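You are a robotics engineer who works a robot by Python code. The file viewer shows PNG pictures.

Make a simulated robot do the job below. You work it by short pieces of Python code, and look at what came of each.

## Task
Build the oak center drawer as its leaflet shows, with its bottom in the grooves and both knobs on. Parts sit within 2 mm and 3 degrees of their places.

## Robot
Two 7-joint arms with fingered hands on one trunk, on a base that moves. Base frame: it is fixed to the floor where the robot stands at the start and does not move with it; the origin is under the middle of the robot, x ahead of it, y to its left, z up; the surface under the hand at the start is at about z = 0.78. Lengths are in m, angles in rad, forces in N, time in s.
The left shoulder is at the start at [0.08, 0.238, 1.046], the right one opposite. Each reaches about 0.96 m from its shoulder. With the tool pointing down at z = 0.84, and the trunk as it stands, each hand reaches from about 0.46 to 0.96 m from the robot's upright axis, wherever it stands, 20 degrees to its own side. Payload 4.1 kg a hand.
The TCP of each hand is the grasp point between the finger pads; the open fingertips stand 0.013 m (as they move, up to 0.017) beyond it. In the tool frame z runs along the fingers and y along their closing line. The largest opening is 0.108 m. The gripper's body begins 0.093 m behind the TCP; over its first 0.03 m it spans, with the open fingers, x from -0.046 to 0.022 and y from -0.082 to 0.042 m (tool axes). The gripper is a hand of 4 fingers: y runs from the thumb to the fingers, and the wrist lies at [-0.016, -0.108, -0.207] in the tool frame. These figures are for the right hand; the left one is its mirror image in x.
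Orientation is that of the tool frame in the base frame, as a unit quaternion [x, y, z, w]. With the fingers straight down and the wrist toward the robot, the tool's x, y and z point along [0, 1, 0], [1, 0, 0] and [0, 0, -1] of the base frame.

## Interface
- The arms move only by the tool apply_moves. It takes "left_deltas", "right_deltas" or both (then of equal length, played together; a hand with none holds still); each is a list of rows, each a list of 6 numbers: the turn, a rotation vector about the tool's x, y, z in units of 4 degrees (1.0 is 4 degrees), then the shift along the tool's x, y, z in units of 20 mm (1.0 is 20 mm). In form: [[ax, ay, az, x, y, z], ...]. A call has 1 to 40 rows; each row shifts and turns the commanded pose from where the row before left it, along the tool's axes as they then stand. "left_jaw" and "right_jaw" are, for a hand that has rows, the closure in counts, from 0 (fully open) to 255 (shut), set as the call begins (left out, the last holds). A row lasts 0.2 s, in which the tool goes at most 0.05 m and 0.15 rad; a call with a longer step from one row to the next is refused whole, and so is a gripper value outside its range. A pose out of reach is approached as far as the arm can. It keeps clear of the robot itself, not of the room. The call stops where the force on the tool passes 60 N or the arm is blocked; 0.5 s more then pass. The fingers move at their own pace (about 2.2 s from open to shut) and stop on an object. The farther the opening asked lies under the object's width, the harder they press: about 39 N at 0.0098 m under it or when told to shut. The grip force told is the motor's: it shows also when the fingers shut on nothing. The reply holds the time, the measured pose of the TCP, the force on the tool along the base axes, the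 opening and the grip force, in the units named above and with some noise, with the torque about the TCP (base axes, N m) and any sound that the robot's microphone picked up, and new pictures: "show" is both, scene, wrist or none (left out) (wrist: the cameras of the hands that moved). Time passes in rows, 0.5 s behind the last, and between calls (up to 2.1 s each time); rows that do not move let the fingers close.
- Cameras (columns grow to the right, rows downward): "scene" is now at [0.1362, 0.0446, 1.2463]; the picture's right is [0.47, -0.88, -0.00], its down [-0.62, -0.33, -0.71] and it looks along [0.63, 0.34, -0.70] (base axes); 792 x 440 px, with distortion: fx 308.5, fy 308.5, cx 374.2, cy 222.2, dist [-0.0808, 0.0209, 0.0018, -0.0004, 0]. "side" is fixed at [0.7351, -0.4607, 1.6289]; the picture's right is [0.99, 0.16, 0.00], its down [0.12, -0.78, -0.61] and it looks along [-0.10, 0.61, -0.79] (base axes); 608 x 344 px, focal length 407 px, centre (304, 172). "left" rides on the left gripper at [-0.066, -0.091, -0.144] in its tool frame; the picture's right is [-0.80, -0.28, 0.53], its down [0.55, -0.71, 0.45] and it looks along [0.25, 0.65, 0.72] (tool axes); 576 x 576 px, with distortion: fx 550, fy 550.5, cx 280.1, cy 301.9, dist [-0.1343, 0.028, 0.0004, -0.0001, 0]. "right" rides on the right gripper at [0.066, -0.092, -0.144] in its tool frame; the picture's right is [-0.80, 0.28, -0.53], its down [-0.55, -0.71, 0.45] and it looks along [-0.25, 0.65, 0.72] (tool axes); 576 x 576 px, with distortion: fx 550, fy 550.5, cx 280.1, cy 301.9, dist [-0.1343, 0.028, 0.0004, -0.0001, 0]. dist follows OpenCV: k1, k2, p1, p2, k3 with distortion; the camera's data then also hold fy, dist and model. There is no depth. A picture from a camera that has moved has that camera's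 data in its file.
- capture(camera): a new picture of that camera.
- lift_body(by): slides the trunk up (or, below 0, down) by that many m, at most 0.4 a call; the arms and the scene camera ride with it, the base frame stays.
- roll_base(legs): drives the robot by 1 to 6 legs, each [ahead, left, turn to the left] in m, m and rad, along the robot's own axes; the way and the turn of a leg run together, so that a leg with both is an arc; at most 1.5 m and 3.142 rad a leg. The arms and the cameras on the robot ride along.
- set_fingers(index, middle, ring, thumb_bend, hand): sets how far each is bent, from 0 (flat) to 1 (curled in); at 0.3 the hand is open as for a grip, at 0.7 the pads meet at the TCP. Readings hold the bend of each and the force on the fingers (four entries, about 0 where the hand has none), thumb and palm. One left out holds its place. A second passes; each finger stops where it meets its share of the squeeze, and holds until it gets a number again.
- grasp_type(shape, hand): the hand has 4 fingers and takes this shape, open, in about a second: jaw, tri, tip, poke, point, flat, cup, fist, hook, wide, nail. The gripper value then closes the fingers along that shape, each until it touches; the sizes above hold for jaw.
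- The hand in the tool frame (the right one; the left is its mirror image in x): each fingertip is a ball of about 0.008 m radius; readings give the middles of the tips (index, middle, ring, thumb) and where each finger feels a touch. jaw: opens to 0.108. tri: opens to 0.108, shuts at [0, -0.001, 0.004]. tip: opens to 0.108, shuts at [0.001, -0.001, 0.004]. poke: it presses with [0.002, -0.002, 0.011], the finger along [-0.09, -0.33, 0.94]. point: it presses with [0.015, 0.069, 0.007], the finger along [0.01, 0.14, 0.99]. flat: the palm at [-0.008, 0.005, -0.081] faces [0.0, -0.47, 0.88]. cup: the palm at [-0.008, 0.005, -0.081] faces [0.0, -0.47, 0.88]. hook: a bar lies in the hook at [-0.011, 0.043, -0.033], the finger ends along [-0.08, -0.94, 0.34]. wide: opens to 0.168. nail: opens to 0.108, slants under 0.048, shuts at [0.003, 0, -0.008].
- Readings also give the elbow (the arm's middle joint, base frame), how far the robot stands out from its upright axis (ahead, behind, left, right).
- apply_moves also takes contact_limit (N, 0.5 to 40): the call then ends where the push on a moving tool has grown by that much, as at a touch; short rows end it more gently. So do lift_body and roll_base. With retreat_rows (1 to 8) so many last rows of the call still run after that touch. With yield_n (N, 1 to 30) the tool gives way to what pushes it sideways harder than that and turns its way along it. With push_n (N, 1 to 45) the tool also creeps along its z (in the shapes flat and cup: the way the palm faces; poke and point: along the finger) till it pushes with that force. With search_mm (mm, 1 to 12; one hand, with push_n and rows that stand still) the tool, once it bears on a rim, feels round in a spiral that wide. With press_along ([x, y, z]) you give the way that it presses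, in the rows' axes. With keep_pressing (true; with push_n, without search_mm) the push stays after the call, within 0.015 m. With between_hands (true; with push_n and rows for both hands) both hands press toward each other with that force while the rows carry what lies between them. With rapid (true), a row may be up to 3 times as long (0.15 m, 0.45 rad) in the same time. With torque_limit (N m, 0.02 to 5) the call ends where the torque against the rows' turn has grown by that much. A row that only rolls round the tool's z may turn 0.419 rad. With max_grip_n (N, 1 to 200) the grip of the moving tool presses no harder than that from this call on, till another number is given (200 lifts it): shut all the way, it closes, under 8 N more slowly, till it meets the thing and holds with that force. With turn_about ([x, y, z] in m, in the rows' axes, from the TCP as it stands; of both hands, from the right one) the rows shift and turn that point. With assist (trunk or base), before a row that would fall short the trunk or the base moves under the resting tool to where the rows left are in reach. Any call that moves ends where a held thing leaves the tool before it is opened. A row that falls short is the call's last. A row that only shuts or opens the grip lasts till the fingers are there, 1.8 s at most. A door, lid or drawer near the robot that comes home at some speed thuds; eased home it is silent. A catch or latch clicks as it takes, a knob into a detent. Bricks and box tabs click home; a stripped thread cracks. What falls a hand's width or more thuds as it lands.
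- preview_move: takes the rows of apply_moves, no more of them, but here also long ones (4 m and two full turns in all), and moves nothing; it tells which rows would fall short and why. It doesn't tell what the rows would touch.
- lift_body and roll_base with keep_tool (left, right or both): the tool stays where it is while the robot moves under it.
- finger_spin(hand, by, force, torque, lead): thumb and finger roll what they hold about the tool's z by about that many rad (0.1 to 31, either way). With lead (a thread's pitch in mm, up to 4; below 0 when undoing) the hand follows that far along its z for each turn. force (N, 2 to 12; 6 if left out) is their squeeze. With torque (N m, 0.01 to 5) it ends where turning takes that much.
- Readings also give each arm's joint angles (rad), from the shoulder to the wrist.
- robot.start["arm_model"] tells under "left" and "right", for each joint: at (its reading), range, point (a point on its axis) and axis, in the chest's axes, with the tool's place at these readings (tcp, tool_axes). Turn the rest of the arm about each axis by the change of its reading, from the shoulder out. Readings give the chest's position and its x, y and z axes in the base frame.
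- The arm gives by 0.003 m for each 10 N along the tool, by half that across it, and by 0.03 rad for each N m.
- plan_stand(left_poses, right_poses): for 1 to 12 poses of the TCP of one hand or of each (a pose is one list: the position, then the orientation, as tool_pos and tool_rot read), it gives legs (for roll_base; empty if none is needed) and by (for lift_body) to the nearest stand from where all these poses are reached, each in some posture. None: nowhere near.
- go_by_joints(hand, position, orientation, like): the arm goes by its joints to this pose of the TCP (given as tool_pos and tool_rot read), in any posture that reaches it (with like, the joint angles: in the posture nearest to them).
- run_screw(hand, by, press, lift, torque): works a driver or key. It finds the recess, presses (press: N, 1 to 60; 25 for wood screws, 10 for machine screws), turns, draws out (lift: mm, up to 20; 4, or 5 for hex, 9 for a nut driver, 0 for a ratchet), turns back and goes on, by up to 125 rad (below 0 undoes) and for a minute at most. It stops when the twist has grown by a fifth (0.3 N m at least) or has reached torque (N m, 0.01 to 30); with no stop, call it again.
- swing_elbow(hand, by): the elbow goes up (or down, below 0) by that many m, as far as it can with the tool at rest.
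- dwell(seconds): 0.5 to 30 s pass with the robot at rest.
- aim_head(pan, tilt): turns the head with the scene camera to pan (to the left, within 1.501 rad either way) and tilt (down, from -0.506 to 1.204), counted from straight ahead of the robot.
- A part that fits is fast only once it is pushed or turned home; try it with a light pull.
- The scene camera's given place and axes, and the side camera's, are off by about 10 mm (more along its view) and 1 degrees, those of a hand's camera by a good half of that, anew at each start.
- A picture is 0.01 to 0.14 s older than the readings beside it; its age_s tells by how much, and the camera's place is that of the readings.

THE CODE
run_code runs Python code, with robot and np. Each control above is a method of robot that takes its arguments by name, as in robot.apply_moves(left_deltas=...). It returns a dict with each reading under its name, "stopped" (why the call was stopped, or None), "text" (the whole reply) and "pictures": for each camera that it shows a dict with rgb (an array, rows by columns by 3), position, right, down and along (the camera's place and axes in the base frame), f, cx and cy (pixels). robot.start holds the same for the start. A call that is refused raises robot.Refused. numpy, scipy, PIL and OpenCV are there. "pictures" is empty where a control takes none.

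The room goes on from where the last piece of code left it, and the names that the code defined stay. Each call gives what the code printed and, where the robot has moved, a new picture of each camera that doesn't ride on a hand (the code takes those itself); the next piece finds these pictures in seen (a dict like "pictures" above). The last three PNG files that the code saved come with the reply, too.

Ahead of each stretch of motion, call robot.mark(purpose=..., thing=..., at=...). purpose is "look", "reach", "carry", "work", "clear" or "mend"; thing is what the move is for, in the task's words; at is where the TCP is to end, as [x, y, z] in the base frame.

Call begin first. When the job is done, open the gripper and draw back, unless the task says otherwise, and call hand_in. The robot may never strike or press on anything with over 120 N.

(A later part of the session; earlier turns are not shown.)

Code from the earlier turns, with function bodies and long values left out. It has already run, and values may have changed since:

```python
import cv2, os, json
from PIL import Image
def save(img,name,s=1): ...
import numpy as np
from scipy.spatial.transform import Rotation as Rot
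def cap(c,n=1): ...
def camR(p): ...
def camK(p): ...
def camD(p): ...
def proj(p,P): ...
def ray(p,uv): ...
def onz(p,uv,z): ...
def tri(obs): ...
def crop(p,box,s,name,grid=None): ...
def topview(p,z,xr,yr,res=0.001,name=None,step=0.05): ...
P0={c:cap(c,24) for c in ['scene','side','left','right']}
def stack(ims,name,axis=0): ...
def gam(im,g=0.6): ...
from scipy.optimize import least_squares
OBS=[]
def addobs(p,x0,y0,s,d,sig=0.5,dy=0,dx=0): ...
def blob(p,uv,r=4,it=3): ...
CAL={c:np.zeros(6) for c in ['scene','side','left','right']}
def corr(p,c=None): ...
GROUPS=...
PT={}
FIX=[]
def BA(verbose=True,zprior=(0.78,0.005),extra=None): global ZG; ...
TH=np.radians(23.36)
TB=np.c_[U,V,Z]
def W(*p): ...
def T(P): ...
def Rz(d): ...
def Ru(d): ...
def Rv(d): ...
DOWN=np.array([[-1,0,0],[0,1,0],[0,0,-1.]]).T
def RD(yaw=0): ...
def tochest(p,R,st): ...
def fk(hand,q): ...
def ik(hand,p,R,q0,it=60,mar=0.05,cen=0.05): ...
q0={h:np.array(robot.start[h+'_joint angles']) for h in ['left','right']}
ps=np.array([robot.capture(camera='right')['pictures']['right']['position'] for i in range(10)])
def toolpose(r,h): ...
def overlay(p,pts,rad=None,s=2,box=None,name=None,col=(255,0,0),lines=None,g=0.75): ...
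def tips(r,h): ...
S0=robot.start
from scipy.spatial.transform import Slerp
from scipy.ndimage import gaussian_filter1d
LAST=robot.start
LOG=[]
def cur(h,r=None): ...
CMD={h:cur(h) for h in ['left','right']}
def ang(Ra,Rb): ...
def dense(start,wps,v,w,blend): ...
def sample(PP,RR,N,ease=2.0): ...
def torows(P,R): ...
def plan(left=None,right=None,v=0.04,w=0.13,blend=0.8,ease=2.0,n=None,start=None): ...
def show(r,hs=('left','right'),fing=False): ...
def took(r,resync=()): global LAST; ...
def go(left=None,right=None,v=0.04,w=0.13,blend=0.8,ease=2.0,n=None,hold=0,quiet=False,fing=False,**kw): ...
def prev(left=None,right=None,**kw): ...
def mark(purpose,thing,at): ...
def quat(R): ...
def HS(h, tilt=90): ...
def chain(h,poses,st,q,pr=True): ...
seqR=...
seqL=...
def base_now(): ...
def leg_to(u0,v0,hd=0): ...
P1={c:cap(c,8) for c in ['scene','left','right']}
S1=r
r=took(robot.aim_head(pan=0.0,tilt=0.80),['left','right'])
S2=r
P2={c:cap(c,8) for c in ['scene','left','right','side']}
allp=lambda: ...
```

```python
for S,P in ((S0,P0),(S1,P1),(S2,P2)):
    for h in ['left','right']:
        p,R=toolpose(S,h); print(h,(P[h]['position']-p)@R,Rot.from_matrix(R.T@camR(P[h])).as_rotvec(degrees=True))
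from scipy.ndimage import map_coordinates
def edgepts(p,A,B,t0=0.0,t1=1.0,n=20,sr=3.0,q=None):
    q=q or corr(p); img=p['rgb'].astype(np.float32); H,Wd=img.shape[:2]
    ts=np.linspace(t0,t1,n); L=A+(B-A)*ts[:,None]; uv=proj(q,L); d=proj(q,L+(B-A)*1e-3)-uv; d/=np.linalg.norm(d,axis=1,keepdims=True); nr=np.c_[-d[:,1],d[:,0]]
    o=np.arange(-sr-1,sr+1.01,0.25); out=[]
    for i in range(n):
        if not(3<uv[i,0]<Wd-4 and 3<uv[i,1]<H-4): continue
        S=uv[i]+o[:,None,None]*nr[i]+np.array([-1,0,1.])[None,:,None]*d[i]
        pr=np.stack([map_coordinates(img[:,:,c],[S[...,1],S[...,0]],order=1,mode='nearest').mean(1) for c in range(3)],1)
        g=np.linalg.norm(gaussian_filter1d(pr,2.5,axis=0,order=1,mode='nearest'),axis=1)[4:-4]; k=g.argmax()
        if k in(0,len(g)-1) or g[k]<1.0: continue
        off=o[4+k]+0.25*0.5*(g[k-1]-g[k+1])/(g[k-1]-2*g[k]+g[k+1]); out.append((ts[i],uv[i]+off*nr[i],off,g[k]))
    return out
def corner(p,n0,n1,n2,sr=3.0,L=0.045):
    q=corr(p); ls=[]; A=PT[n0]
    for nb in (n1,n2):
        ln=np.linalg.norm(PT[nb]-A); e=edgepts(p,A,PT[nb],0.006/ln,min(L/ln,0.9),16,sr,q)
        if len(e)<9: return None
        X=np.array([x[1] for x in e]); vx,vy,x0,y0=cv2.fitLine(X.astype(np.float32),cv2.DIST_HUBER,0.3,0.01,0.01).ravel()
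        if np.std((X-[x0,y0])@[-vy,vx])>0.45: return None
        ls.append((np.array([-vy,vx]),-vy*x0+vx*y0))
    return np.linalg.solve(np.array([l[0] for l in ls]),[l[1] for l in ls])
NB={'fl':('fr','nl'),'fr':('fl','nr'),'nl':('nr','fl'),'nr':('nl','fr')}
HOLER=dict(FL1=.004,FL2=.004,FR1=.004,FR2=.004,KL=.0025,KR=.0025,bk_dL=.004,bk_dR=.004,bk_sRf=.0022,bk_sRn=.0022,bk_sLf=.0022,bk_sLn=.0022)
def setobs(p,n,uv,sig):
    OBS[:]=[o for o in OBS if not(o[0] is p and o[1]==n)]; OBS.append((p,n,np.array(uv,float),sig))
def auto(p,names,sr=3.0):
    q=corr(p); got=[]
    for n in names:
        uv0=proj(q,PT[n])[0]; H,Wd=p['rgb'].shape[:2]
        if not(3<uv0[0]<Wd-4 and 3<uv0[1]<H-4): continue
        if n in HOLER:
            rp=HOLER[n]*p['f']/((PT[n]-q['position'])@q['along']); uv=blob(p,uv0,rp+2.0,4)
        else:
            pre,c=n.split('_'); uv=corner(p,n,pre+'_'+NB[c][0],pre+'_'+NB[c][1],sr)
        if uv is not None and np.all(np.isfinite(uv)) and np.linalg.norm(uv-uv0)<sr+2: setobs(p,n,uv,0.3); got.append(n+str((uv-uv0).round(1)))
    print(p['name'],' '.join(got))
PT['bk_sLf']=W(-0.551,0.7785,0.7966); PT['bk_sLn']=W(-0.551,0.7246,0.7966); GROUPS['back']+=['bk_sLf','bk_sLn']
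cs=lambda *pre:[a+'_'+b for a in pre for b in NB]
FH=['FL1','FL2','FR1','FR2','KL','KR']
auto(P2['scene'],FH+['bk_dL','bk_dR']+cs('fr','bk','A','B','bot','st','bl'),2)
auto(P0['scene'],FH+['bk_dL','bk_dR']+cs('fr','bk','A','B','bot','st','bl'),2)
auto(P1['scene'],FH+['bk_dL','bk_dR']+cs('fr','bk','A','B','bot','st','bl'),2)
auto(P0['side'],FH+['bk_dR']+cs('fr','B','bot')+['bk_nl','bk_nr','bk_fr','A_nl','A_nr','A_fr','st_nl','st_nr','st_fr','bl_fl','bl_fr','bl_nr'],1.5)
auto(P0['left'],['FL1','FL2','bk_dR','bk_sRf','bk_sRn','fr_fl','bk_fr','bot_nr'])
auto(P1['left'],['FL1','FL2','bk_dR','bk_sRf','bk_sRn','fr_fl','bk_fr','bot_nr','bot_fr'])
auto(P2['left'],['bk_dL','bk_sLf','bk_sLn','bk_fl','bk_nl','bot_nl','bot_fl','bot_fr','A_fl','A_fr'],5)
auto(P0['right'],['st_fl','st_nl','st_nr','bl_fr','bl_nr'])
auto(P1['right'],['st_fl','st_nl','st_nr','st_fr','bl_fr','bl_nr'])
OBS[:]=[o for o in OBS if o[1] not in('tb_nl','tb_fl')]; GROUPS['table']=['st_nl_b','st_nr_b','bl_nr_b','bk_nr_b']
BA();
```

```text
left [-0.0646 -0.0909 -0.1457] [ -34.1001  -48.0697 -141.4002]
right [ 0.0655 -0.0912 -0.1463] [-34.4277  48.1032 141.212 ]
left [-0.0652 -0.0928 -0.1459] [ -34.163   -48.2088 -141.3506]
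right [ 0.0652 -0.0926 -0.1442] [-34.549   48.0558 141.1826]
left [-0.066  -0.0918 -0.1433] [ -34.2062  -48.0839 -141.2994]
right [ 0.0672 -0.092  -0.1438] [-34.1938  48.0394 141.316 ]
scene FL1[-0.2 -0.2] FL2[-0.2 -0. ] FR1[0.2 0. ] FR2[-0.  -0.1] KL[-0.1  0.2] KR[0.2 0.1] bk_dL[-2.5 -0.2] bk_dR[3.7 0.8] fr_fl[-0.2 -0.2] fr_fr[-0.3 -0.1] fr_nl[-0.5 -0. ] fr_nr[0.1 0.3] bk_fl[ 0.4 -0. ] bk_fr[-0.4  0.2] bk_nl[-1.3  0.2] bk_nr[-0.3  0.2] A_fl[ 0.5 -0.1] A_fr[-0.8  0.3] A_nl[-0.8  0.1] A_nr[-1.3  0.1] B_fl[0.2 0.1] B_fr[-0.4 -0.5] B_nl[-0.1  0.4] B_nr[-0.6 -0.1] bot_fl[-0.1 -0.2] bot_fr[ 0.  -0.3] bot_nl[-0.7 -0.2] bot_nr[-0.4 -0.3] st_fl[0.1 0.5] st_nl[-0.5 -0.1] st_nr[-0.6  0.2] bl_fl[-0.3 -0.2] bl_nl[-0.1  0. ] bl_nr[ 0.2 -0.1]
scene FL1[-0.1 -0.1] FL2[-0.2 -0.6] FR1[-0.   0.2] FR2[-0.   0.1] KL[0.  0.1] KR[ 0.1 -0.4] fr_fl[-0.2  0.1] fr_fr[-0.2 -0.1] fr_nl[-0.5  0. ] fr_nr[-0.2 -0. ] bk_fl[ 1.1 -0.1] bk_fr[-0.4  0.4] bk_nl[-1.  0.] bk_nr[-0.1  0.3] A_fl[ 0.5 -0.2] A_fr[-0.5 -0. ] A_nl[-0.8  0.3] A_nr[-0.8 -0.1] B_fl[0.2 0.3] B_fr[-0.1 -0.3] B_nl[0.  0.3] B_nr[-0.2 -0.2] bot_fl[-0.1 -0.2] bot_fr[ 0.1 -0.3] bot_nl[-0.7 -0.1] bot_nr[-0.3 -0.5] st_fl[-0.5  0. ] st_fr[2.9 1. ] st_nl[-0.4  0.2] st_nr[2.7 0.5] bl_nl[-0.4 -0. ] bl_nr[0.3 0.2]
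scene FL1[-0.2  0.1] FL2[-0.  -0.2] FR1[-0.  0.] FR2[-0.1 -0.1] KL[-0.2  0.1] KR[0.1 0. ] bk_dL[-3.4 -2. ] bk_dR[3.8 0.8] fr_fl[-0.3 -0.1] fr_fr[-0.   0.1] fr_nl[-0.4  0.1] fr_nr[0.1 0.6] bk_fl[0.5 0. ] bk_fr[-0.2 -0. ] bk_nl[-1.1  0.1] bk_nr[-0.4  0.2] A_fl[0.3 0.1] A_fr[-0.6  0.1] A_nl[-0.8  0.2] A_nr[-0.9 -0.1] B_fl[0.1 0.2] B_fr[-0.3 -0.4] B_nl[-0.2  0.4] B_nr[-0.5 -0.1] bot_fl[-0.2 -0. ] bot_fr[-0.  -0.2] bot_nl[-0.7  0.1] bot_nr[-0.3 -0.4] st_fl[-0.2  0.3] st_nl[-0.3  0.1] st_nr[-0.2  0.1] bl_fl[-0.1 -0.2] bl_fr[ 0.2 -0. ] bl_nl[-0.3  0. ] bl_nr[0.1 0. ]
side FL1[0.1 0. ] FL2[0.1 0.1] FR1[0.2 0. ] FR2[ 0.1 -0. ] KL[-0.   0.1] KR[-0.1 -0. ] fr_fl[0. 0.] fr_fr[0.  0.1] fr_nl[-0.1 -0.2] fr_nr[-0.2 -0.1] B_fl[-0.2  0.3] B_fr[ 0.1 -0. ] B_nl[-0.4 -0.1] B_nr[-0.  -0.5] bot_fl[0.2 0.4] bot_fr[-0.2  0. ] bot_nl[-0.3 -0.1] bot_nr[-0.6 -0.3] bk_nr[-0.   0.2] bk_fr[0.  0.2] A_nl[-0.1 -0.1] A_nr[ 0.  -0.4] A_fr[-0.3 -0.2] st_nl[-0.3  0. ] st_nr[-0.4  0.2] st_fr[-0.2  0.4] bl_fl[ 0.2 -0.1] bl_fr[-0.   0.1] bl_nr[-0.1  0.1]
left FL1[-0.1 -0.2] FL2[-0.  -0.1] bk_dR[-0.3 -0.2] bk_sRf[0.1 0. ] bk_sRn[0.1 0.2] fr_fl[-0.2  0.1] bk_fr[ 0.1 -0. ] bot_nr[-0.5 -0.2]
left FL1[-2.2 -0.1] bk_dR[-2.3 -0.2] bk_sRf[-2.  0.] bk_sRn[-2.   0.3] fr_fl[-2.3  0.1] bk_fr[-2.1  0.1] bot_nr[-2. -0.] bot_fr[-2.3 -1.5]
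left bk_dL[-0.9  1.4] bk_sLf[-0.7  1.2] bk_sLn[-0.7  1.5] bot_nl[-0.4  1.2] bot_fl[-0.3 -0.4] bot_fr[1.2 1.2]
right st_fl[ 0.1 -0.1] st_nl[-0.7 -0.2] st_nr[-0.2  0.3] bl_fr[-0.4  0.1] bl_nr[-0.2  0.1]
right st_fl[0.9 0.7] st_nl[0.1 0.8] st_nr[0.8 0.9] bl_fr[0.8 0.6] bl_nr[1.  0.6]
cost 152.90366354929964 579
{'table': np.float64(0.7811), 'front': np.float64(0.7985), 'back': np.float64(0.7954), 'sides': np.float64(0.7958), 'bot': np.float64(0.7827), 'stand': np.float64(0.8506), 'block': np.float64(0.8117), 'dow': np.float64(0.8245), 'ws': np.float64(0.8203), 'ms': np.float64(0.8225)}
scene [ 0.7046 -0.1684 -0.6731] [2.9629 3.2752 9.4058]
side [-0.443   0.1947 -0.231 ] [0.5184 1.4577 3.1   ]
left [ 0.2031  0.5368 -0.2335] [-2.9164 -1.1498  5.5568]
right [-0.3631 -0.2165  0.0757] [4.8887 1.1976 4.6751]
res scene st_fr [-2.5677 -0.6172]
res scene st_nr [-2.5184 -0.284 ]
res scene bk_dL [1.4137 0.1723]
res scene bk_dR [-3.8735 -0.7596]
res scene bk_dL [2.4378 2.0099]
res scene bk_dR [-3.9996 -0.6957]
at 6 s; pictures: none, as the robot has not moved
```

```python
OBS[:]=[o for o in OBS if not(o[0]['name']=='scene' and (o[1] in('bk_dL','bk_dR','st_fr') or (o[1]=='st_nr' and o[0] is P0['scene'])))]
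# leaflet plane
lc={}
for n,a,b in [('tl',(340.5,90.5),(444,9)),('tr',(492.5,94),(537,121)),('br',(482.5,200.5),(434,207)),('bl',(340.8,198.5),(375.5,94))]:
    lc[n],e=tri([(corr(P2['scene']),a),(corr(P0['side']),b)]); print(n,T(lc[n]),e)
Lo=lc['tl']; Lx=(lc['tr']-lc['tl']+lc['br']-lc['bl'])/2; Ly=(lc['bl']-lc['tl']+lc['br']-lc['tr'])/2
def leafrect(p,n=(760,540)):
    a,b=np.meshgrid(np.linspace(0,1,n[0]),np.linspace(0,1,n[1])); P=Lo+a.reshape(-1,1)*Lx+b.reshape(-1,1)*Ly
    uv=proj(corr(p),P).astype(np.float32)
    return cv2.remap(p['rgb'],uv[:,0].reshape(a.shape),uv[:,1].reshape(a.shape),cv2.INTER_CUBIC)
ims=[leafrect(p) for p in (P1['left'],P2['right'],P0['left'],P2['scene'])]
stack([stack(ims[:2],None,1),stack(ims[2:],None,1)],'a.png');
```

```text
tl [-0.1462  1.0896  1.0455] [array([-0., -0.]), array([-0.,  0.])]
tr [0.272  1.0871 1.0459] [array([-0., -0.]), array([-0. ,  0.1])]
br [0.2718 0.9374 0.7856] [array([0. , 0.1]), array([ 0.1, -0.1])]
bl [-0.1498  0.9418  0.7824] [array([-0.1, -0.3]), array([-0.1,  0.2])]
at 6 s; pictures: a.png
```

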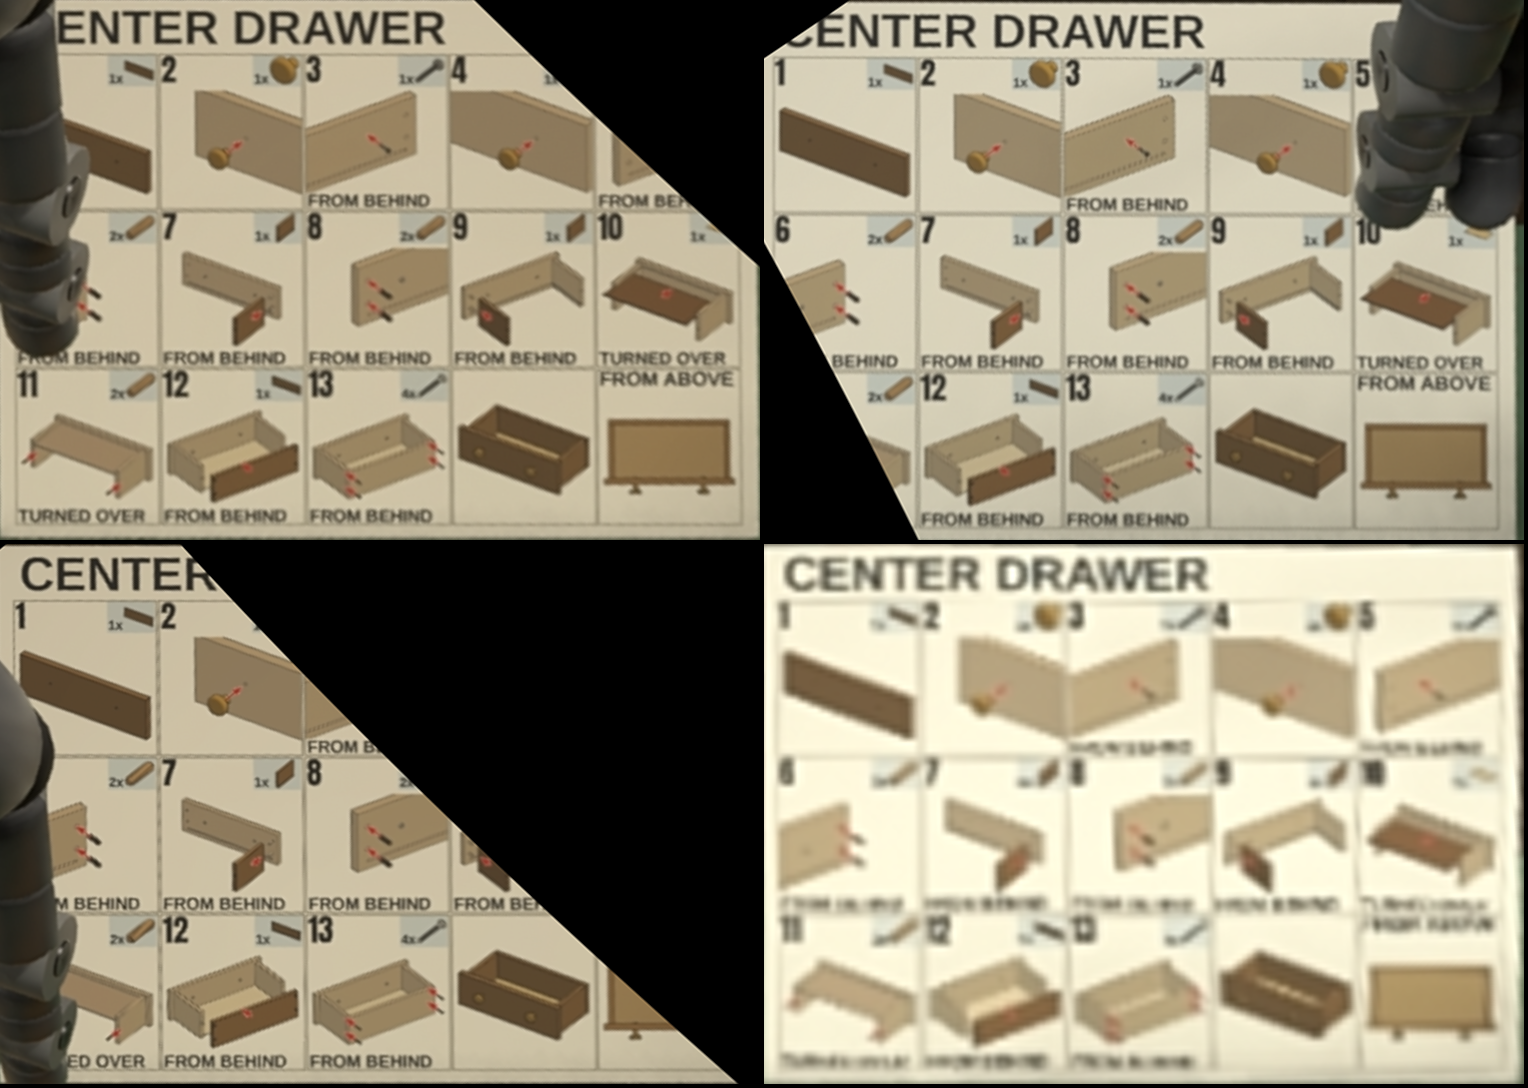

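```python
LREF=cv2.cvtColor(leafrect(P1['left']),cv2.COLOR_RGB2GRAY).astype(np.float32)
LF={'L%d'%i:c for i,c in enumerate([(185,85),(300,75),(455,90),(170,228),(314,228),(458,228),(612,235),(160,385),(310,385),(375,465),(523,450),(668,460),(400,32),(150,32),(665,365),(250,310),(70,470)])}
def Lpt(c): return Lo+c[0]/759*Lx+c[1]/539*Ly
def leafobs(p,thr=0.8):
    g=cv2.cvtColor(leafrect(p),cv2.COLOR_RGB2GRAY).astype(np.float32); sg=2.0 if p['name'] in('scene','side') else 0.8
    ref=cv2.GaussianBlur(LREF,(0,0),sg); g=cv2.GaussianBlur(g,(0,0),0.8); g=np.pad(g,20,mode='edge'); got=[]
    for n,(x,y) in LF.items():
        h=30; tp=ref[y-h:y+h+1,x-h:x+h+1]; S=g[y-h+20-14:y+h+21+14,x-h+20-14:x+h+21+14]
        if (S<3).mean()>0.02: continue
        m=cv2.matchTemplate(S,tp,cv2.TM_CCOEFF_NORMED); j,i=np.unravel_index(m.argmax(),m.shape)
        if m[j,i]<thr or min(i,j)==0 or max(i,j)==28: continue
        dx=i-14+0.5*(m[j,i-1]-m[j,i+1])/(m[j,i-1]-2*m[j,i]+m[j,i+1]); dy=j-14+0.5*(m[j-1,i]-m[j+1,i])/(m[j-1,i]-2*m[j,i]+m[j+1,i])
        setobs(p,n,proj(corr(p),Lpt((x+dx,y+dy)))[0],0.25); PT.setdefault(n,Lpt((x,y))); got.append(n)
    print(p['name'],len(got))
for p in [P0['left'],P1['left'],P2['right'],P0['scene'],P1['scene'],P2['scene'],P0['side']]: leafobs(p,0.85)
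def BA(verbose=True,zprior=(0.78,0.005),extra=None,Esig=(0.0007,0.0003),showE=False):
    names=sorted({o[1] for o in OBS}); cams=list(CAL); gs=list(GROUPS)
    for n in names:
        if n not in PT:
            ob=[(corr(o[0]),o[2]) for o in OBS if o[1]==n]
            PT[n]=tri(ob)[0] if len(ob)>1 else onz(ob[0][0],ob[0][1],0.79)[0]
    ix={n:i for i,n in enumerate(names)}; byp={}
    for o in OBS: byp.setdefault(id(o[0]),[]).append(o)
    pk=list(byp); nP=3*len(names); a0=24+nP; a1=a0+len(gs)
    X0=np.array([PT[n] for n in names])
    x=np.r_[np.concatenate([CAL[c] for c in cams]),X0.ravel(),[np.mean([PT[n][2] for n in GROUPS[g] if n in PT]) for g in gs],np.zeros(6*len(pk))]
    def un(x): return x[:24].reshape(4,6),x[24:a0].reshape(-1,3),x[a0:a1],x[a1:].reshape(-1,6)
    def rest(x):
        C,X,Zz,E=un(x); r=[]
        for j,k in enumerate(pk): r.append(E[j]/(np.r_[[Esig[0]]*3,[Esig[1]]*3] if byp[k][0][0]['name']!='side' else 1e-5))
        for p,Xw,uv,s in FIX: r.append((proj(corr(p,C[cams.index(p['name'])]),Xw)[0]-uv)/s)
        for i,c in enumerate(cams): r.append(C[i]/((1 if c in('scene','side') else 0.6)*np.r_[[0.012]*3,0.007,0.007,0.012]))
        for i,g in enumerate(gs): r.append([(X[ix[n],2]-Zz[i])/0.0003 for n in GROUPS[g] if n in ix])
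        r.append([(Zz[0]-zprior[0])/zprior[1]]); r.append(((X-X0)/0.1).ravel())
        if extra: r.append(extra(lambda n:X[ix[n]],dict(zip(gs,Zz))))
        return np.concatenate(r)
    for it in range(6):
        C,X,Zz,E=un(x); H=np.zeros((len(x),len(x))); b=np.zeros(len(x)); cost=0; RES=[]
        for j,k in enumerate(pk):
            os_=byp[k]; p=os_[0][0]; ci=cams.index(p['name']); c=C[ci]+E[j]; ii=[ix[o[1]] for o in os_]; Xi=X[ii]; q=corr(p,c); u0=proj(q,Xi)
            sg=np.array([o[3] for o in os_]); e=u0-np.array([o[2] for o in os_]); m=np.linalg.norm(e,axis=1)/sg; w=1/(1+(m/2.5)**2)/sg**2; cost+=np.sum(3.125*np.log1p((m/2.5)**2))
            Jc=np.stack([(proj(corr(p,c+1e-6*np.eye(6)[d]),Xi)-u0)/1e-6 for d in range(6)],2); Jx=np.stack([(proj(q,Xi+1e-6*np.eye(3)[d])-u0)/1e-6 for d in range(3)],2)
            for t,o in enumerate(os_):
                cols=np.r_[6*ci+np.arange(6),a1+6*j+np.arange(6),24+3*ii[t]+np.arange(3)]; J=np.c_[Jc[t],Jc[t],Jx[t]]
                H[np.ix_(cols,cols)]+=w[t]*J.T@J; b[cols]+=w[t]*J.T@e[t]; RES.append((p['name'],j,o[1],e[t].round(1),m[t]))
        r0=rest(x)
        if it in(0,3): Jr=np.stack([(rest(x+1e-6*np.eye(1,len(x),d)[0])-r0)/1e-6 for d in range(len(x))],1)
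        H+=Jr.T@Jr; b+=Jr.T@r0; cost+=0.5*r0@r0; x=x-np.linalg.solve(H,b)
    C,X,Zz,E=un(x); sd=np.sqrt(np.diag(np.linalg.inv(H)))
    for i,c in enumerate(cams): CAL[c]=C[i].copy()
    for n in names: PT[n]=X[ix[n]].copy()
    global ZG; ZG=dict(zip(gs,Zz))
    print('cost %.1f'%cost,'obs',len(OBS))
    if verbose:
        print({g:round(float(z),4) for g,z in ZG.items()})
        for i,c in enumerate(cams): print(c,np.degrees(CAL[c][:3]).round(2),(CAL[c][3:]*1000).round(1),'sd',np.degrees(sd[6*i:6*i+3]).round(2),(sd[6*i+3:6*i+6]*1000).round(1))
        print([r[:4] for r in RES if r[4]>3.5])
    if showE:
        for j,k in enumerate(pk): p=byp[k][0][0]; print(j,p['name'],len(byp[k]),np.degrees(E[j,:3]).round(2),T(camR(p)@E[j,3:]*1000).round(1))
BA(showE=True)
MOUNT={'left':np.array([-0.0655,-0.0918,-0.1445]),'right':np.array([0.0657,-0.0918,-0.1445])}
for S,P in ((S0,P0),(S1,P1),(S2,P2)):
    for h in ['left','right']:
        p,R=toolpose(S,h); P[h]['pos_pic']=P[h]['position'].copy(); P[h]['pos_tcp']=p+R@MOUNT[h]; P[h]['position']=P[h]['pos_tcp']
BA(showE=True)
```

```text
left 8
left 17
right 15
scene 17
scene 17
scene 17
side 17
cost 46.9 obs 321
{'table': 0.7814, 'front': 0.7985, 'back': 0.7953, 'sides': 0.7961, 'bot': 0.7834, 'stand': 0.851, 'block': 0.8121, 'dow': 0.8248, 'ws': 0.8208, 'ms': 0.8231}
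scene [ 0.64 -0.23 -0.78] [1.7 4.3 5.2] sd [0.09 0.13 0.1 ] [1.6 2.3 2.2]
side [-0.43  0.05 -0.35] [0.4 1.  1.1] sd [0.08 0.12 0.13] [2.9 2.5 3.1]
left [ 0.07  0.4  -0.35] [-1.9  1.4  3.1] sd [0.13 0.12 0.11] [2.  2.1 2.3]
right [-0.31 -0.27 -0.13] [5.9 2.1 2.1] sd [0.13 0.13 0.12] [2.3 2.1 2.3]
[]
0 left 20 [ 0.02 -0.02  0.01] [0.  0.  0.2]
1 scene 61 [-0.01 -0.    0.01] [ 0.1 -0.   0.1]
2 side 69 [-0.  0. -0.] [ 0.  0. -0.]
3 right 21 [-0.04  0.01 -0.01] [ 0.1 -0.1 -0.1]
4 scene 49 [ 0.    0.   -0.01] [-0.   0.1 -0.1]
5 scene 50 [ 0.    0.   -0.01] [-0. -0. -0.]
6 left 25 [-0.02  0.04 -0.  ] [ 0.  -0.  -0.2]
7 left 6 [-0.01 -0.02 -0.01] [-0.1  0.   0. ]
8 right 5 [ 0.02 -0.04  0.01] [-0.2  0.1 -0. ]
9 right 15 [ 0.01  0.03 -0.  ] [0.1 0.1 0.1]
cost 52.1 obs 321
{'table': 0.7792, 'front': 0.797, 'back': 0.794, 'sides': 0.7949, 'bot': 0.7819, 'stand': 0.8483, 'block': 0.81, 'dow': 0.8229, 'ws': 0.8188, 'ms': 0.8209}
scene [ 0.6  -0.36 -0.69] [3.2 3.6 7.1] sd [0.09 0.13 0.1 ] [1.6 2.3 2.2]
side [-0.32  0.04 -0.31] [2.  3.5 3.2] sd [0.08 0.12 0.13] [2.9 2.5 3.1]
left [-0.15  0.59 -0.24] [-5.1 -1.1  4.1] sd [0.13 0.12 0.11] [2.  2.1 2.3]
right [-0.4  -0.43 -0.12] [6.  0.7 4.5] sd [0.13 0.13 0.12] [2.3 2.1 2.3]
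[]
0 left 20 [ 0.02 -0.05  0.  ] [-0.   0.4  0.1]
1 scene 61 [-0.01 -0.01  0.  ] [ 0.  -0.1  0. ]
2 side 69 [-0.  0. -0.] [ 0.  0. -0.]
3 right 21 [0.02 0.05 0.  ] [0.3 0.  0.2]
4 scene 49 [ 0.01 -0.   -0.  ] [-0.   0.1 -0. ]
5 scene 50 [ 0.    0.01 -0.  ] [ 0. -0. -0.]
6 left 25 [-0.03  0.05 -0.  ] [-0.  -0.3 -0. ]
7 left 6 [0.   0.01 0.  ] [ 0. -0. -0.]
8 right 5 [-0.04 -0.04 -0.  ] [-0.1 -0.2 -0.2]
9 right 15 [ 0.02 -0.01  0.  ] [-0.1  0.1 -0. ]
at 6 s; pictures: none, as the robot has not moved
```

```python
for P in (P0,P1,P2):
    for h in ['left','right']: P[h]['position']=P[h]['pos_pic']
BA(False)
K1,e=tri([(corr(P2['scene']),(511.5,268)),(corr(P0['side']),(338.2,232.7)),(corr(P0['scene']),(513.0,208.4))]); print(T(K1),e)
K2,e=tri([(corr(P2['scene']),(544,255.7)),(corr(P0['side']),(367.7,266.5)),(corr(P0['right']),(82.6,244.5))]); print(T(K2),e)
K2t,e=tri([(corr(P0['scene']),(552.7,194.0)),(corr(P0['side']),(369.5,262.0)),(corr(P0['right']),(89.3,231.8))]); print(T(K2t),e)
def stand():
    x,y,hd=base_now(); t=T([x,y,0]); return (t[0],t[1],np.degrees(hd-TH),LAST['chest position'][2])
def qnow(h): return np.array(LAST[h+'_joint angles'])
def solve(h,pos,R,q):
    p,Rc,Cb=tochest(pos,R,stand()); return ik(h,p,Rc,q,200)
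def fkT(h,q):
    st=stand(); Cb=tochest((0,0,0),np.eye(3),st)[2]; P,Rt,pts,_=fk(h,q); o=np.array([st[0],st[1],st[3]])
    return Cb@(P+[0.005,0,0])+o,Cb@Rt,(pts+[0.005,0,0])@Cb.T+o
qg,e=solve('right',(0.28,0.66,1.0),RD(-10),q0['left']); print(qg,e)
for t in np.linspace(0,1,11):
    P,Rt,pts=fkT('right',qnow('right')*(1-t)+qg*t); print(P.round(3),Rt[:,2].round(2),pts[5].round(2),pts[3].round(2))
```

```text
cost 46.9 obs 321
[0.2826 0.6871 0.788 ] [array([-0.2,  0.2]), array([ 0.2, -0.3]), array([0.4, 0.1])]
[0.3791 0.7258 0.7886] [array([0. , 0.1]), array([ 0.3, -0.4]), array([0.5, 0.9])]
[0.3786 0.7274 0.8073] [array([ 0.2, -0.2]), array([0.2, 0. ]), array([-0.9,  0.8])]
[ 0.605   1.2529 -0.5624  2.3756  0.8218 -1.5575  1.2569] 5.7468850014919006e-05
[0.121 0.706 1.22 ] [ 0.    0.01 -1.  ] [0.14 0.6  1.43] [0.42 0.49 1.29]
[0.033 0.668 1.222] [-0.5  -0.12 -0.86] [0.15 0.58 1.41] [0.43 0.48 1.26]
[-0.028  0.623  1.269] [-0.86 -0.27 -0.43] [0.17 0.57 1.39] [0.45 0.47 1.24]
[-0.045  0.601  1.342] [-0.96 -0.24  0.14] [0.18 0.57 1.37] [0.46 0.46 1.22]
[-0.02   0.62   1.407] [-0.79  0.04  0.61] [0.2  0.56 1.36] [0.47 0.45 1.2 ]
[0.034 0.672 1.433] [-0.46  0.48  0.74] [0.22 0.56 1.34] [0.48 0.43 1.18]
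[0.099 0.735 1.403] [-0.14  0.87  0.48] [0.24 0.56 1.32] [0.49 0.42 1.16]
[0.16  0.778 1.321] [ 0.07  1.   -0.04] [0.25 0.56 1.3 ] [0.5  0.4  1.15]
[0.21  0.782 1.21 ] [ 0.14  0.82 -0.56] [0.26 0.56 1.27] [0.51 0.38 1.14]
[0.248 0.74  1.095] [ 0.09  0.43 -0.9 ] [0.27 0.56 1.24] [0.52 0.36 1.12]
[0.28 0.66 1.  ] [-0. -0. -1.] [0.28 0.55 1.21] [0.53 0.34 1.12]
at 6 s; pictures: none, as the robot has not moved
```

```python
def cap(c,n=1):
    acc=None
    for i in range(n):
        p=robot.capture(camera=c)['pictures'][c]
        acc=p['rgb'].astype(np.float32) if acc is None else acc+p['rgb']
    p=dict(p); p['rgb']=(acc/n+0.5).clip(0,255).astype(np.uint8); p['name']=c; p['S']={k:v for k,v in LAST.items() if k!='pictures'}
    if c in MOUNT:
        a,R=toolpose(LAST,c); p['pos_pic']=p['position'].copy(); p['pos_tcp']=a+R@MOUNT[c]; p['dm']=((p['position']-a)@R*1000).round(1)
    return p
mark('reach','knob',(0.2826,0.687,0.803))
r=took(robot.go_by_joints(hand='right',position=[float(x) for x in W(0.28,0.665,0.98)],orientation=quat(RD(-10)),like=[float(x) for x in qg]))
CMD['right']=(np.array([0.28,0.665,0.98]),RD(-10)); show(r); print(qnow('right'))
r=took(robot.grasp_type(shape='tip',hand='right')); show(r,['right'],True)
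R3=cap('right',8); print(R3['dm'])
overlay(R3,allp(),s=2,name='a.png');
```

```text
left p [-0.4706  0.6249  1.1679] d(mm) [ 0.6 -0.1  0.3] dR [0. 0. 0.] F [-1.  -0.8 -0.2] M [-0.01 -0.01  0.03] w 0.1076 g 0.0
right p [0.28   0.6659 0.98  ] d(mm) [-0.   0.9  0. ] dR [ 0.1 -0.2 -0.1] F [0.6 0.1 0. ] M [ 0.02  0.04 -0.03] w 0.1079 g 0.2
[ 0.606  1.257 -0.618  2.363  0.777 -1.52   1.276]
right p [0.2801 0.6659 0.9801] d(mm) [0.1 0.9 0.1] dR [ 0.1 -0.2 -0.1] F [ 0.5 -0.4 -0.3] M [0.01 0.01 0.  ] w 0.1007 g 0.1
   ff [0.1, 0.1, 0.1, 0.1, 0.0, 0.1] tips [[0.0004, 0.061, 0.0026], [-0.0101, -0.004, -0.0482], [-0.0271, -0.0084, -0.0536], [-0.0065, -0.0615, 0.0025]] bend [0.31, 0.92, 0.92, 0.31]
[  65.8  -92.5 -144.3]
at 14 s; pictures: scene, side, a.png
```

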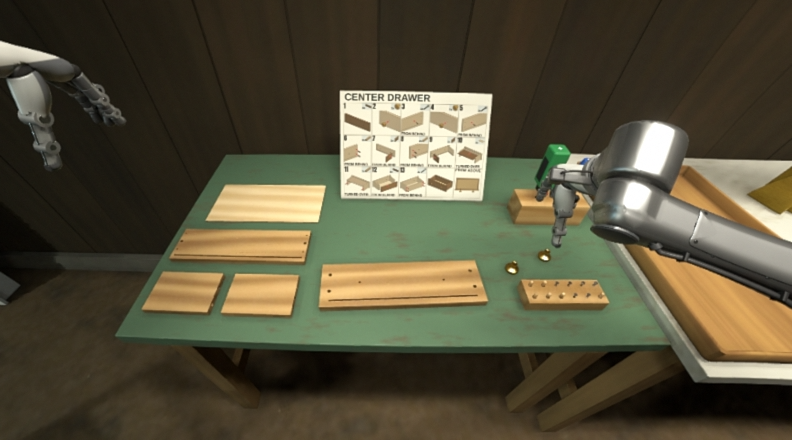

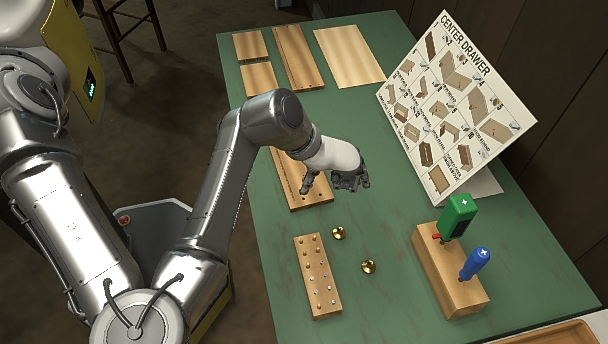

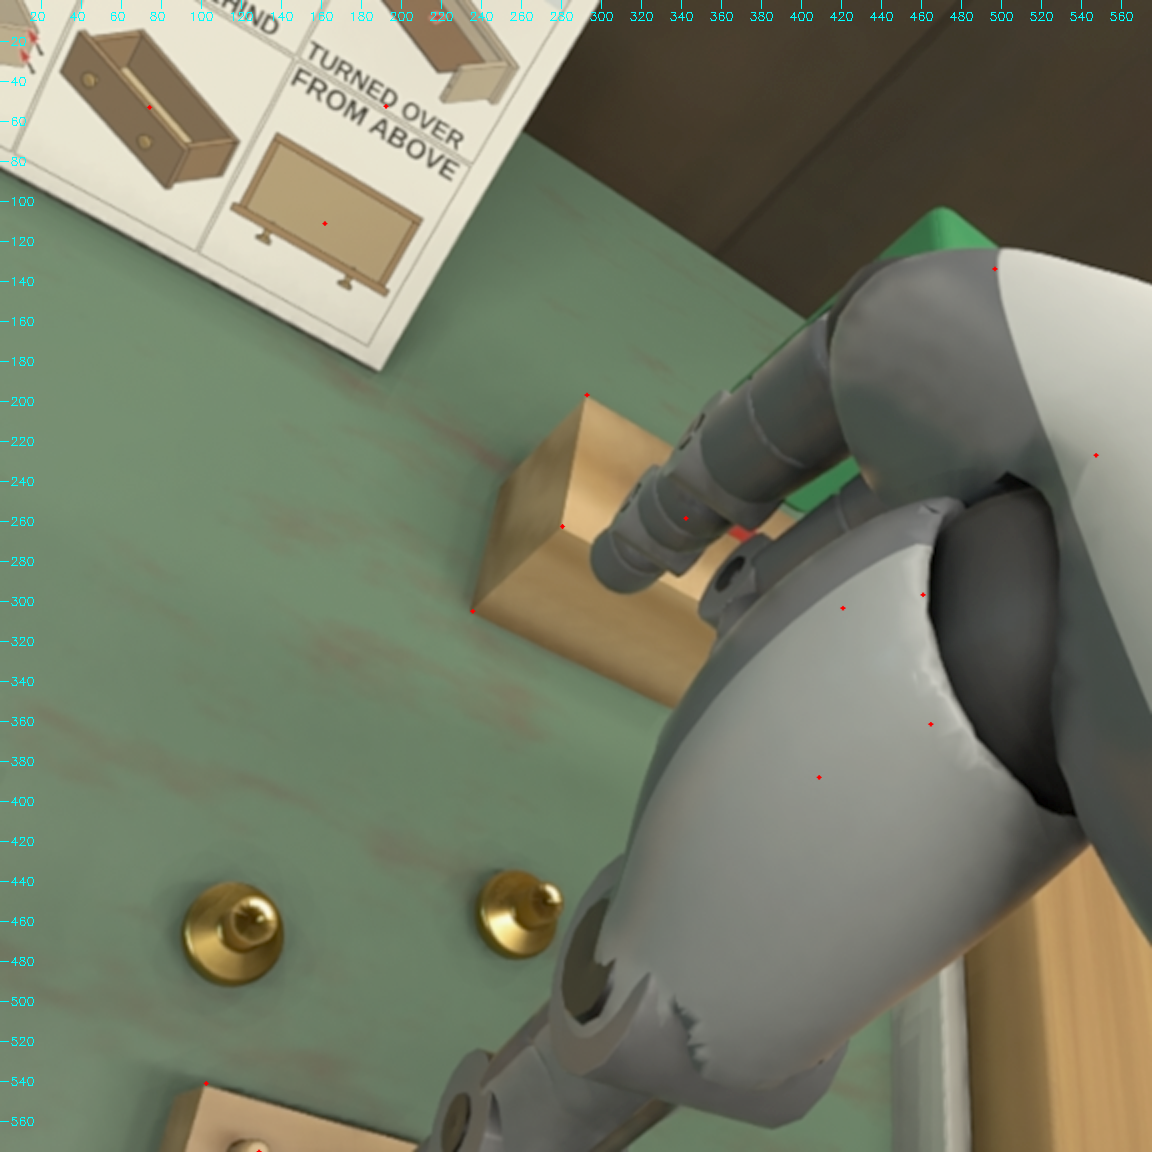

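```python
leafobs(R3); auto(R3,['st_fl','st_nl','bl_fl'])
go(right=[((0.2826,0.687,0.90),RD(-15)),((0.2826,0.687,0.835),RD(-20))],v=0.025,hold=2,right_jaw=180,fing=True)
R4=cap('right',8); print(R4['dm'])
overlay(R4,list(tips(LAST,'right')[[0,3]]),0.008,s=2,name='a.png');
stack([crop(R3,(80,425,160,505),10,None,10),crop(R3,(220,420,300,500),10,None,10)],'b.png',1);
```

```text
right 3
right st_fl[-0.7  0.4]
right p [0.2831 0.6866 0.8343] d(mm) [ 0.5 -0.4 -0.7] dR [-0.3  0.  -0.1] F [-0.1  0.3  0.1] M [-0.02 -0.02  0.  ] w 0.0314 g 0.1
   ff [0.1, 0.0, 0.0, 0.1, 0.0, 0.0] tips [[-0.0005, 0.023, 0.0031], [-0.0093, -0.004, -0.051], [-0.0268, -0.0067, -0.0601], [-0.0009, -0.0237, 0.0035]] bend [0.58, 0.93, 0.95, 0.58]
  | left_mean force: [0.08, -0.01, 0.24] | right_mean force: [0.09, -0.33, -0.24] | right joints allow a turn about the tool's z of: [0.698, -4.363]
[  65.3  -91.3 -145. ]
at 18 s; pictures: scene, side, a.png, b.png
```

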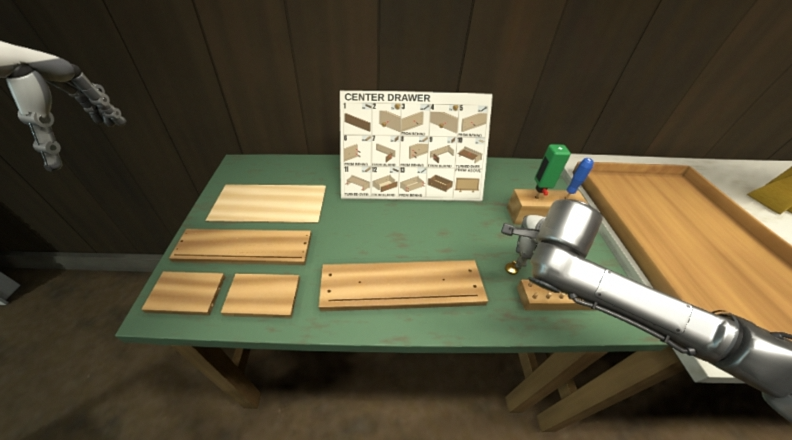

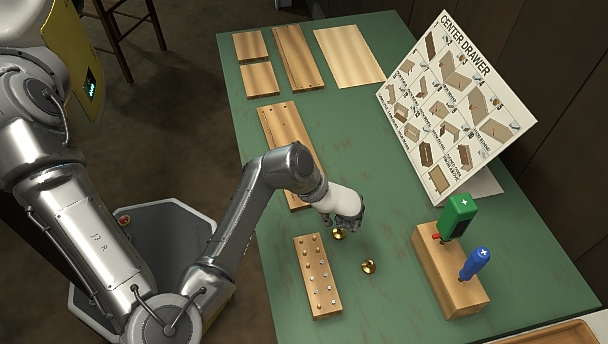

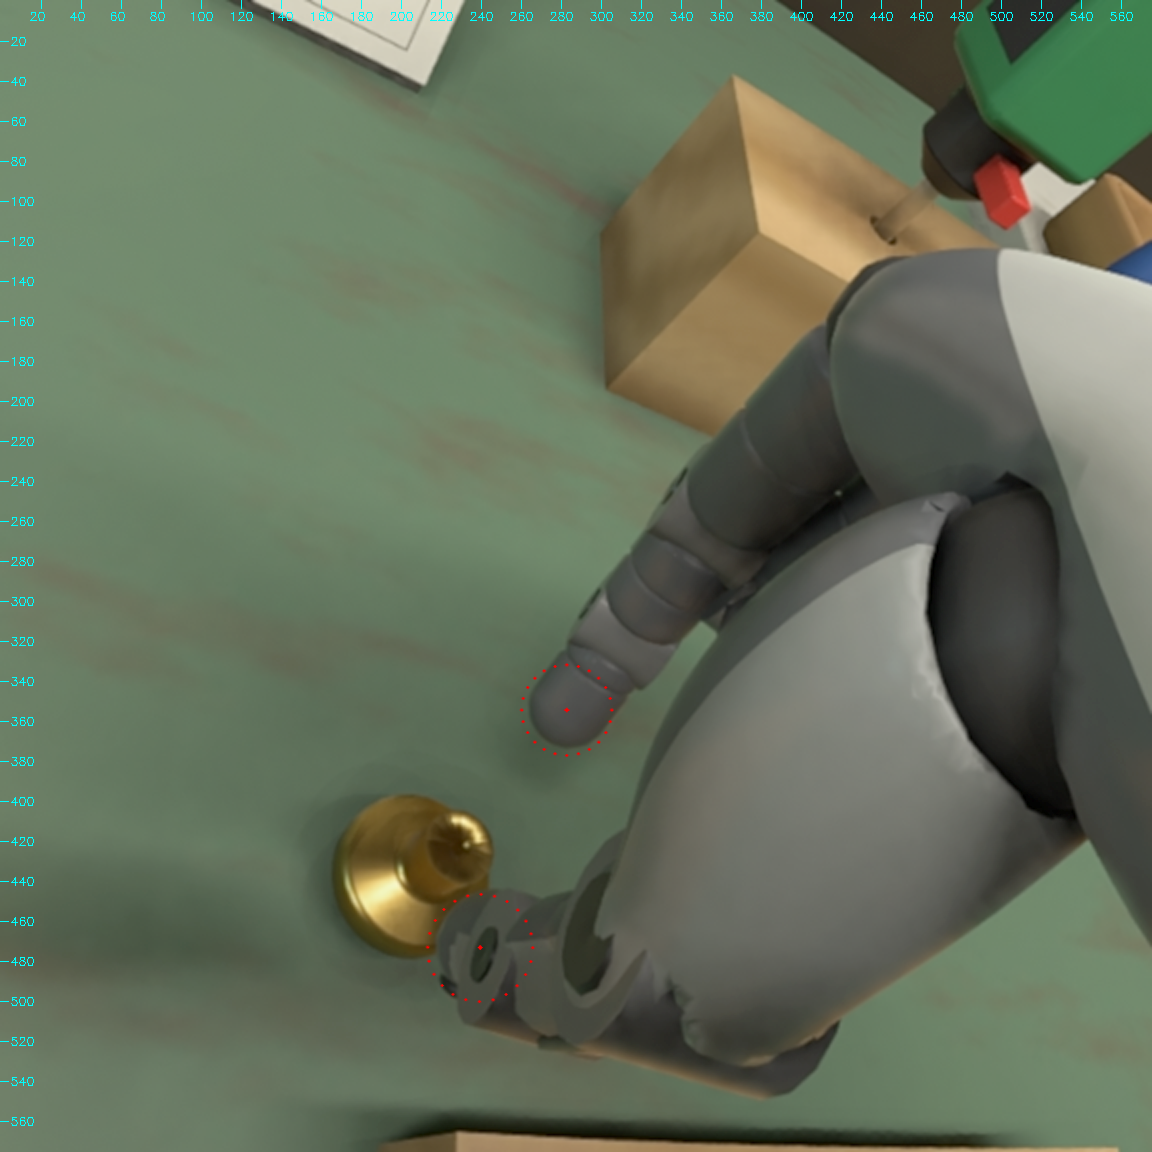

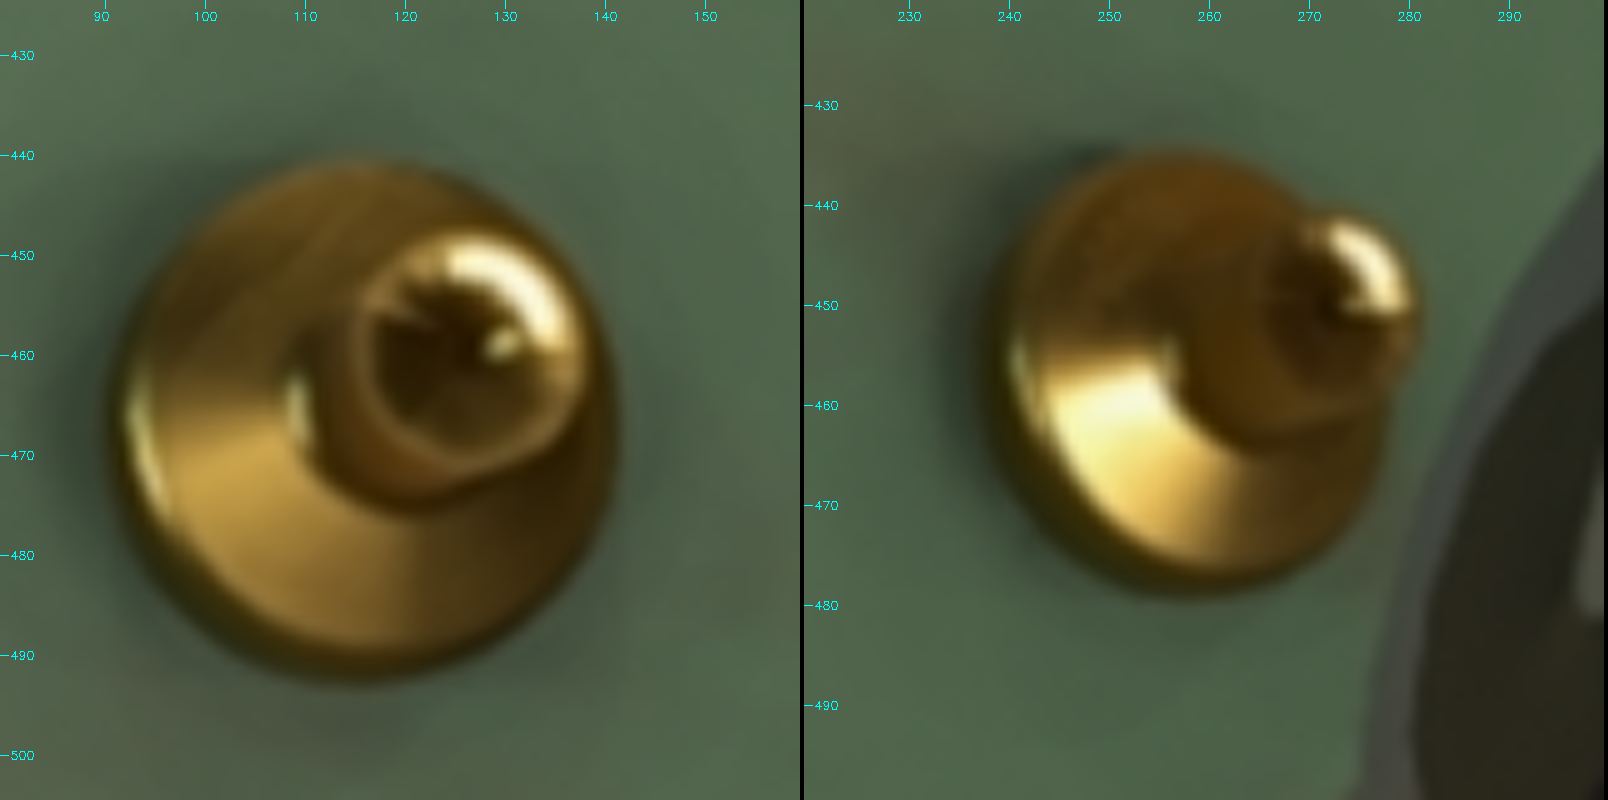

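```python
auto(R4,['st_fl','st_nl']); setobs(R4,'st_nl_b',(302.3,193.3),0.6)
def knobsil(p,c,mask=None):
    q=corr(p); uv=proj(q,c+[0,0,0.008])[0]; rp=0.016*p['f']/np.linalg.norm(c-q['position'])
    im=p['rgb'].astype(np.float32); f=(im[...,0]-im[...,1]); out=[]
    for t in np.linspace(0,2*np.pi,90,endpoint=False):
        rr=np.arange(0.6*rp,1.7*rp+2,0.1); X=uv+rr[:,None]*[np.cos(t),np.sin(t)]
        pr=map_coordinates(f,[X[:,1],X[:,0]],order=1,mode='nearest')
        k=np.where(pr>0)[0]
        if len(k)==0: continue
        k=k[-1]
        if k+30>=len(pr) or k<15 or pr[k+30]>-8: continue
        th=(pr[k-15]+pr[k+30])/2; j=k-15+np.where(pr[k-15:k+31]>th)[0][-1]
        if mask is None or mask(X[j]): out.append(X[j])
    return np.array(out)
KP=np.array([0.016,0.002,0.008,0.007,0.026])
def knobres(p,pts,c,kp=None):
    r0,z0,z1,rs,h=KP if kp is None else kp
    zs=np.r_[np.linspace(z0,z1,8),np.linspace(z1+0.006,h,12)]; rs_=np.r_[[r0]*8,[rs]*12]
    q=corr(p); d=ray(q,pts); t=(c[2]+zs[None]-q['position'][2])/d[:,2:3]
    X=q['position'][:2]+d[:,None,:2]*t[...,None]
    return (np.linalg.norm(X-c[:2],axis=2)-rs_).min(1)
def knobfit(ps,c0,pr=True):
    c=np.array(c0,float); sl=[(p,knobsil(p,c)) for p in ps]; sl=[s for s in sl if len(s[1])>10]
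    s=least_squares(lambda x:np.concatenate([knobres(p,pts,np.r_[x,c[2]]) for p,pts in sl])*1000,c[:2],x_scale=0.001,loss='cauchy',f_scale=0.25)
    if pr: print('knob',T(np.r_[s.x,c[2]]),'n',len(s.fun),'med',np.median(s.fun).round(2),'mad',np.median(np.abs(s.fun)).round(2))
    return np.r_[s.x,c[2]]
BA()
zt=ZG['table']; K1[2]=zt; K2[2]=zt
sl=[(R3,knobsil(R3,K1),0),(R4,knobsil(R4,K1),0),(R3,knobsil(R3,K2),1),(P0['right'],knobsil(P0['right'],K2),1),(P1['right'],knobsil(P1['right'],K2),1)]
s=least_squares(lambda x:np.concatenate([knobres(p,pts,np.r_[x[5+2*i:7+2*i],zt],x[:5]) for i,(p,pts,k) in enumerate(sl)])*1000,np.r_[KP,np.concatenate([[K1,K2][k][:2] for _,_,k in sl])],x_scale=0.001,loss='cauchy',f_scale=0.25)
print(s.x[:5],np.median(np.abs(s.fun))); KP=s.x[:5]
for i in range(5): print(T(np.r_[s.x[5+2*i:7+2*i],zt]))
for p in (R3,R4):
    p['position']=p['pos_tcp']; knobfit([p],K1); p['position']=p['pos_pic']
im=crop(R4,(150,380,270,500),8,None)
for x in sl[1][1]: cv2.circle(im,(int((x[0]-150+.5)*8),int((x[1]-380+.5)*8)),2,(255,0,0),-1)
save(im,'a.png')
```

```text
right st_fl[ 0.1 -0.7]
cost 49.4 obs 327
{'table': 0.7813, 'front': 0.7986, 'back': 0.7954, 'sides': 0.7961, 'bot': 0.7833, 'stand': 0.8511, 'block': 0.8122, 'dow': 0.8249, 'ws': 0.8208, 'ms': 0.8232}
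scene [ 0.63 -0.22 -0.77] [1.9 4.3 5. ] sd [0.09 0.11 0.1 ] [1.5 2.2 2.2]
side [-0.44  0.05 -0.33] [0.2 1.2 0.8] sd [0.08 0.12 0.12] [2.5 2.5 2.9]
left [ 0.07  0.4  -0.33] [-1.5  1.1  3. ] sd [0.12 0.11 0.1 ] [1.9 2.  2.2]
right [-0.29 -0.29 -0.11] [6.5 2.7 2.1] sd [0.1  0.1  0.11] [2.1 1.9 2.2]
[]
[0.0158 0.0027 0.0078 0.0071 0.0256] 0.13084324282991097
[0.2838 0.687  0.7813]
[0.2844 0.688  0.7813]
[0.3796 0.7259 0.7813]
[0.3799 0.7271 0.7813]
[0.3808 0.7263 0.7813]
knob [0.2841 0.6877 0.7813] n 90 med -0.06 mad 0.11
knob [0.2837 0.6874 0.7813] n 64 med -0.05 mad 0.1
at 18 s; pictures: a.png
```

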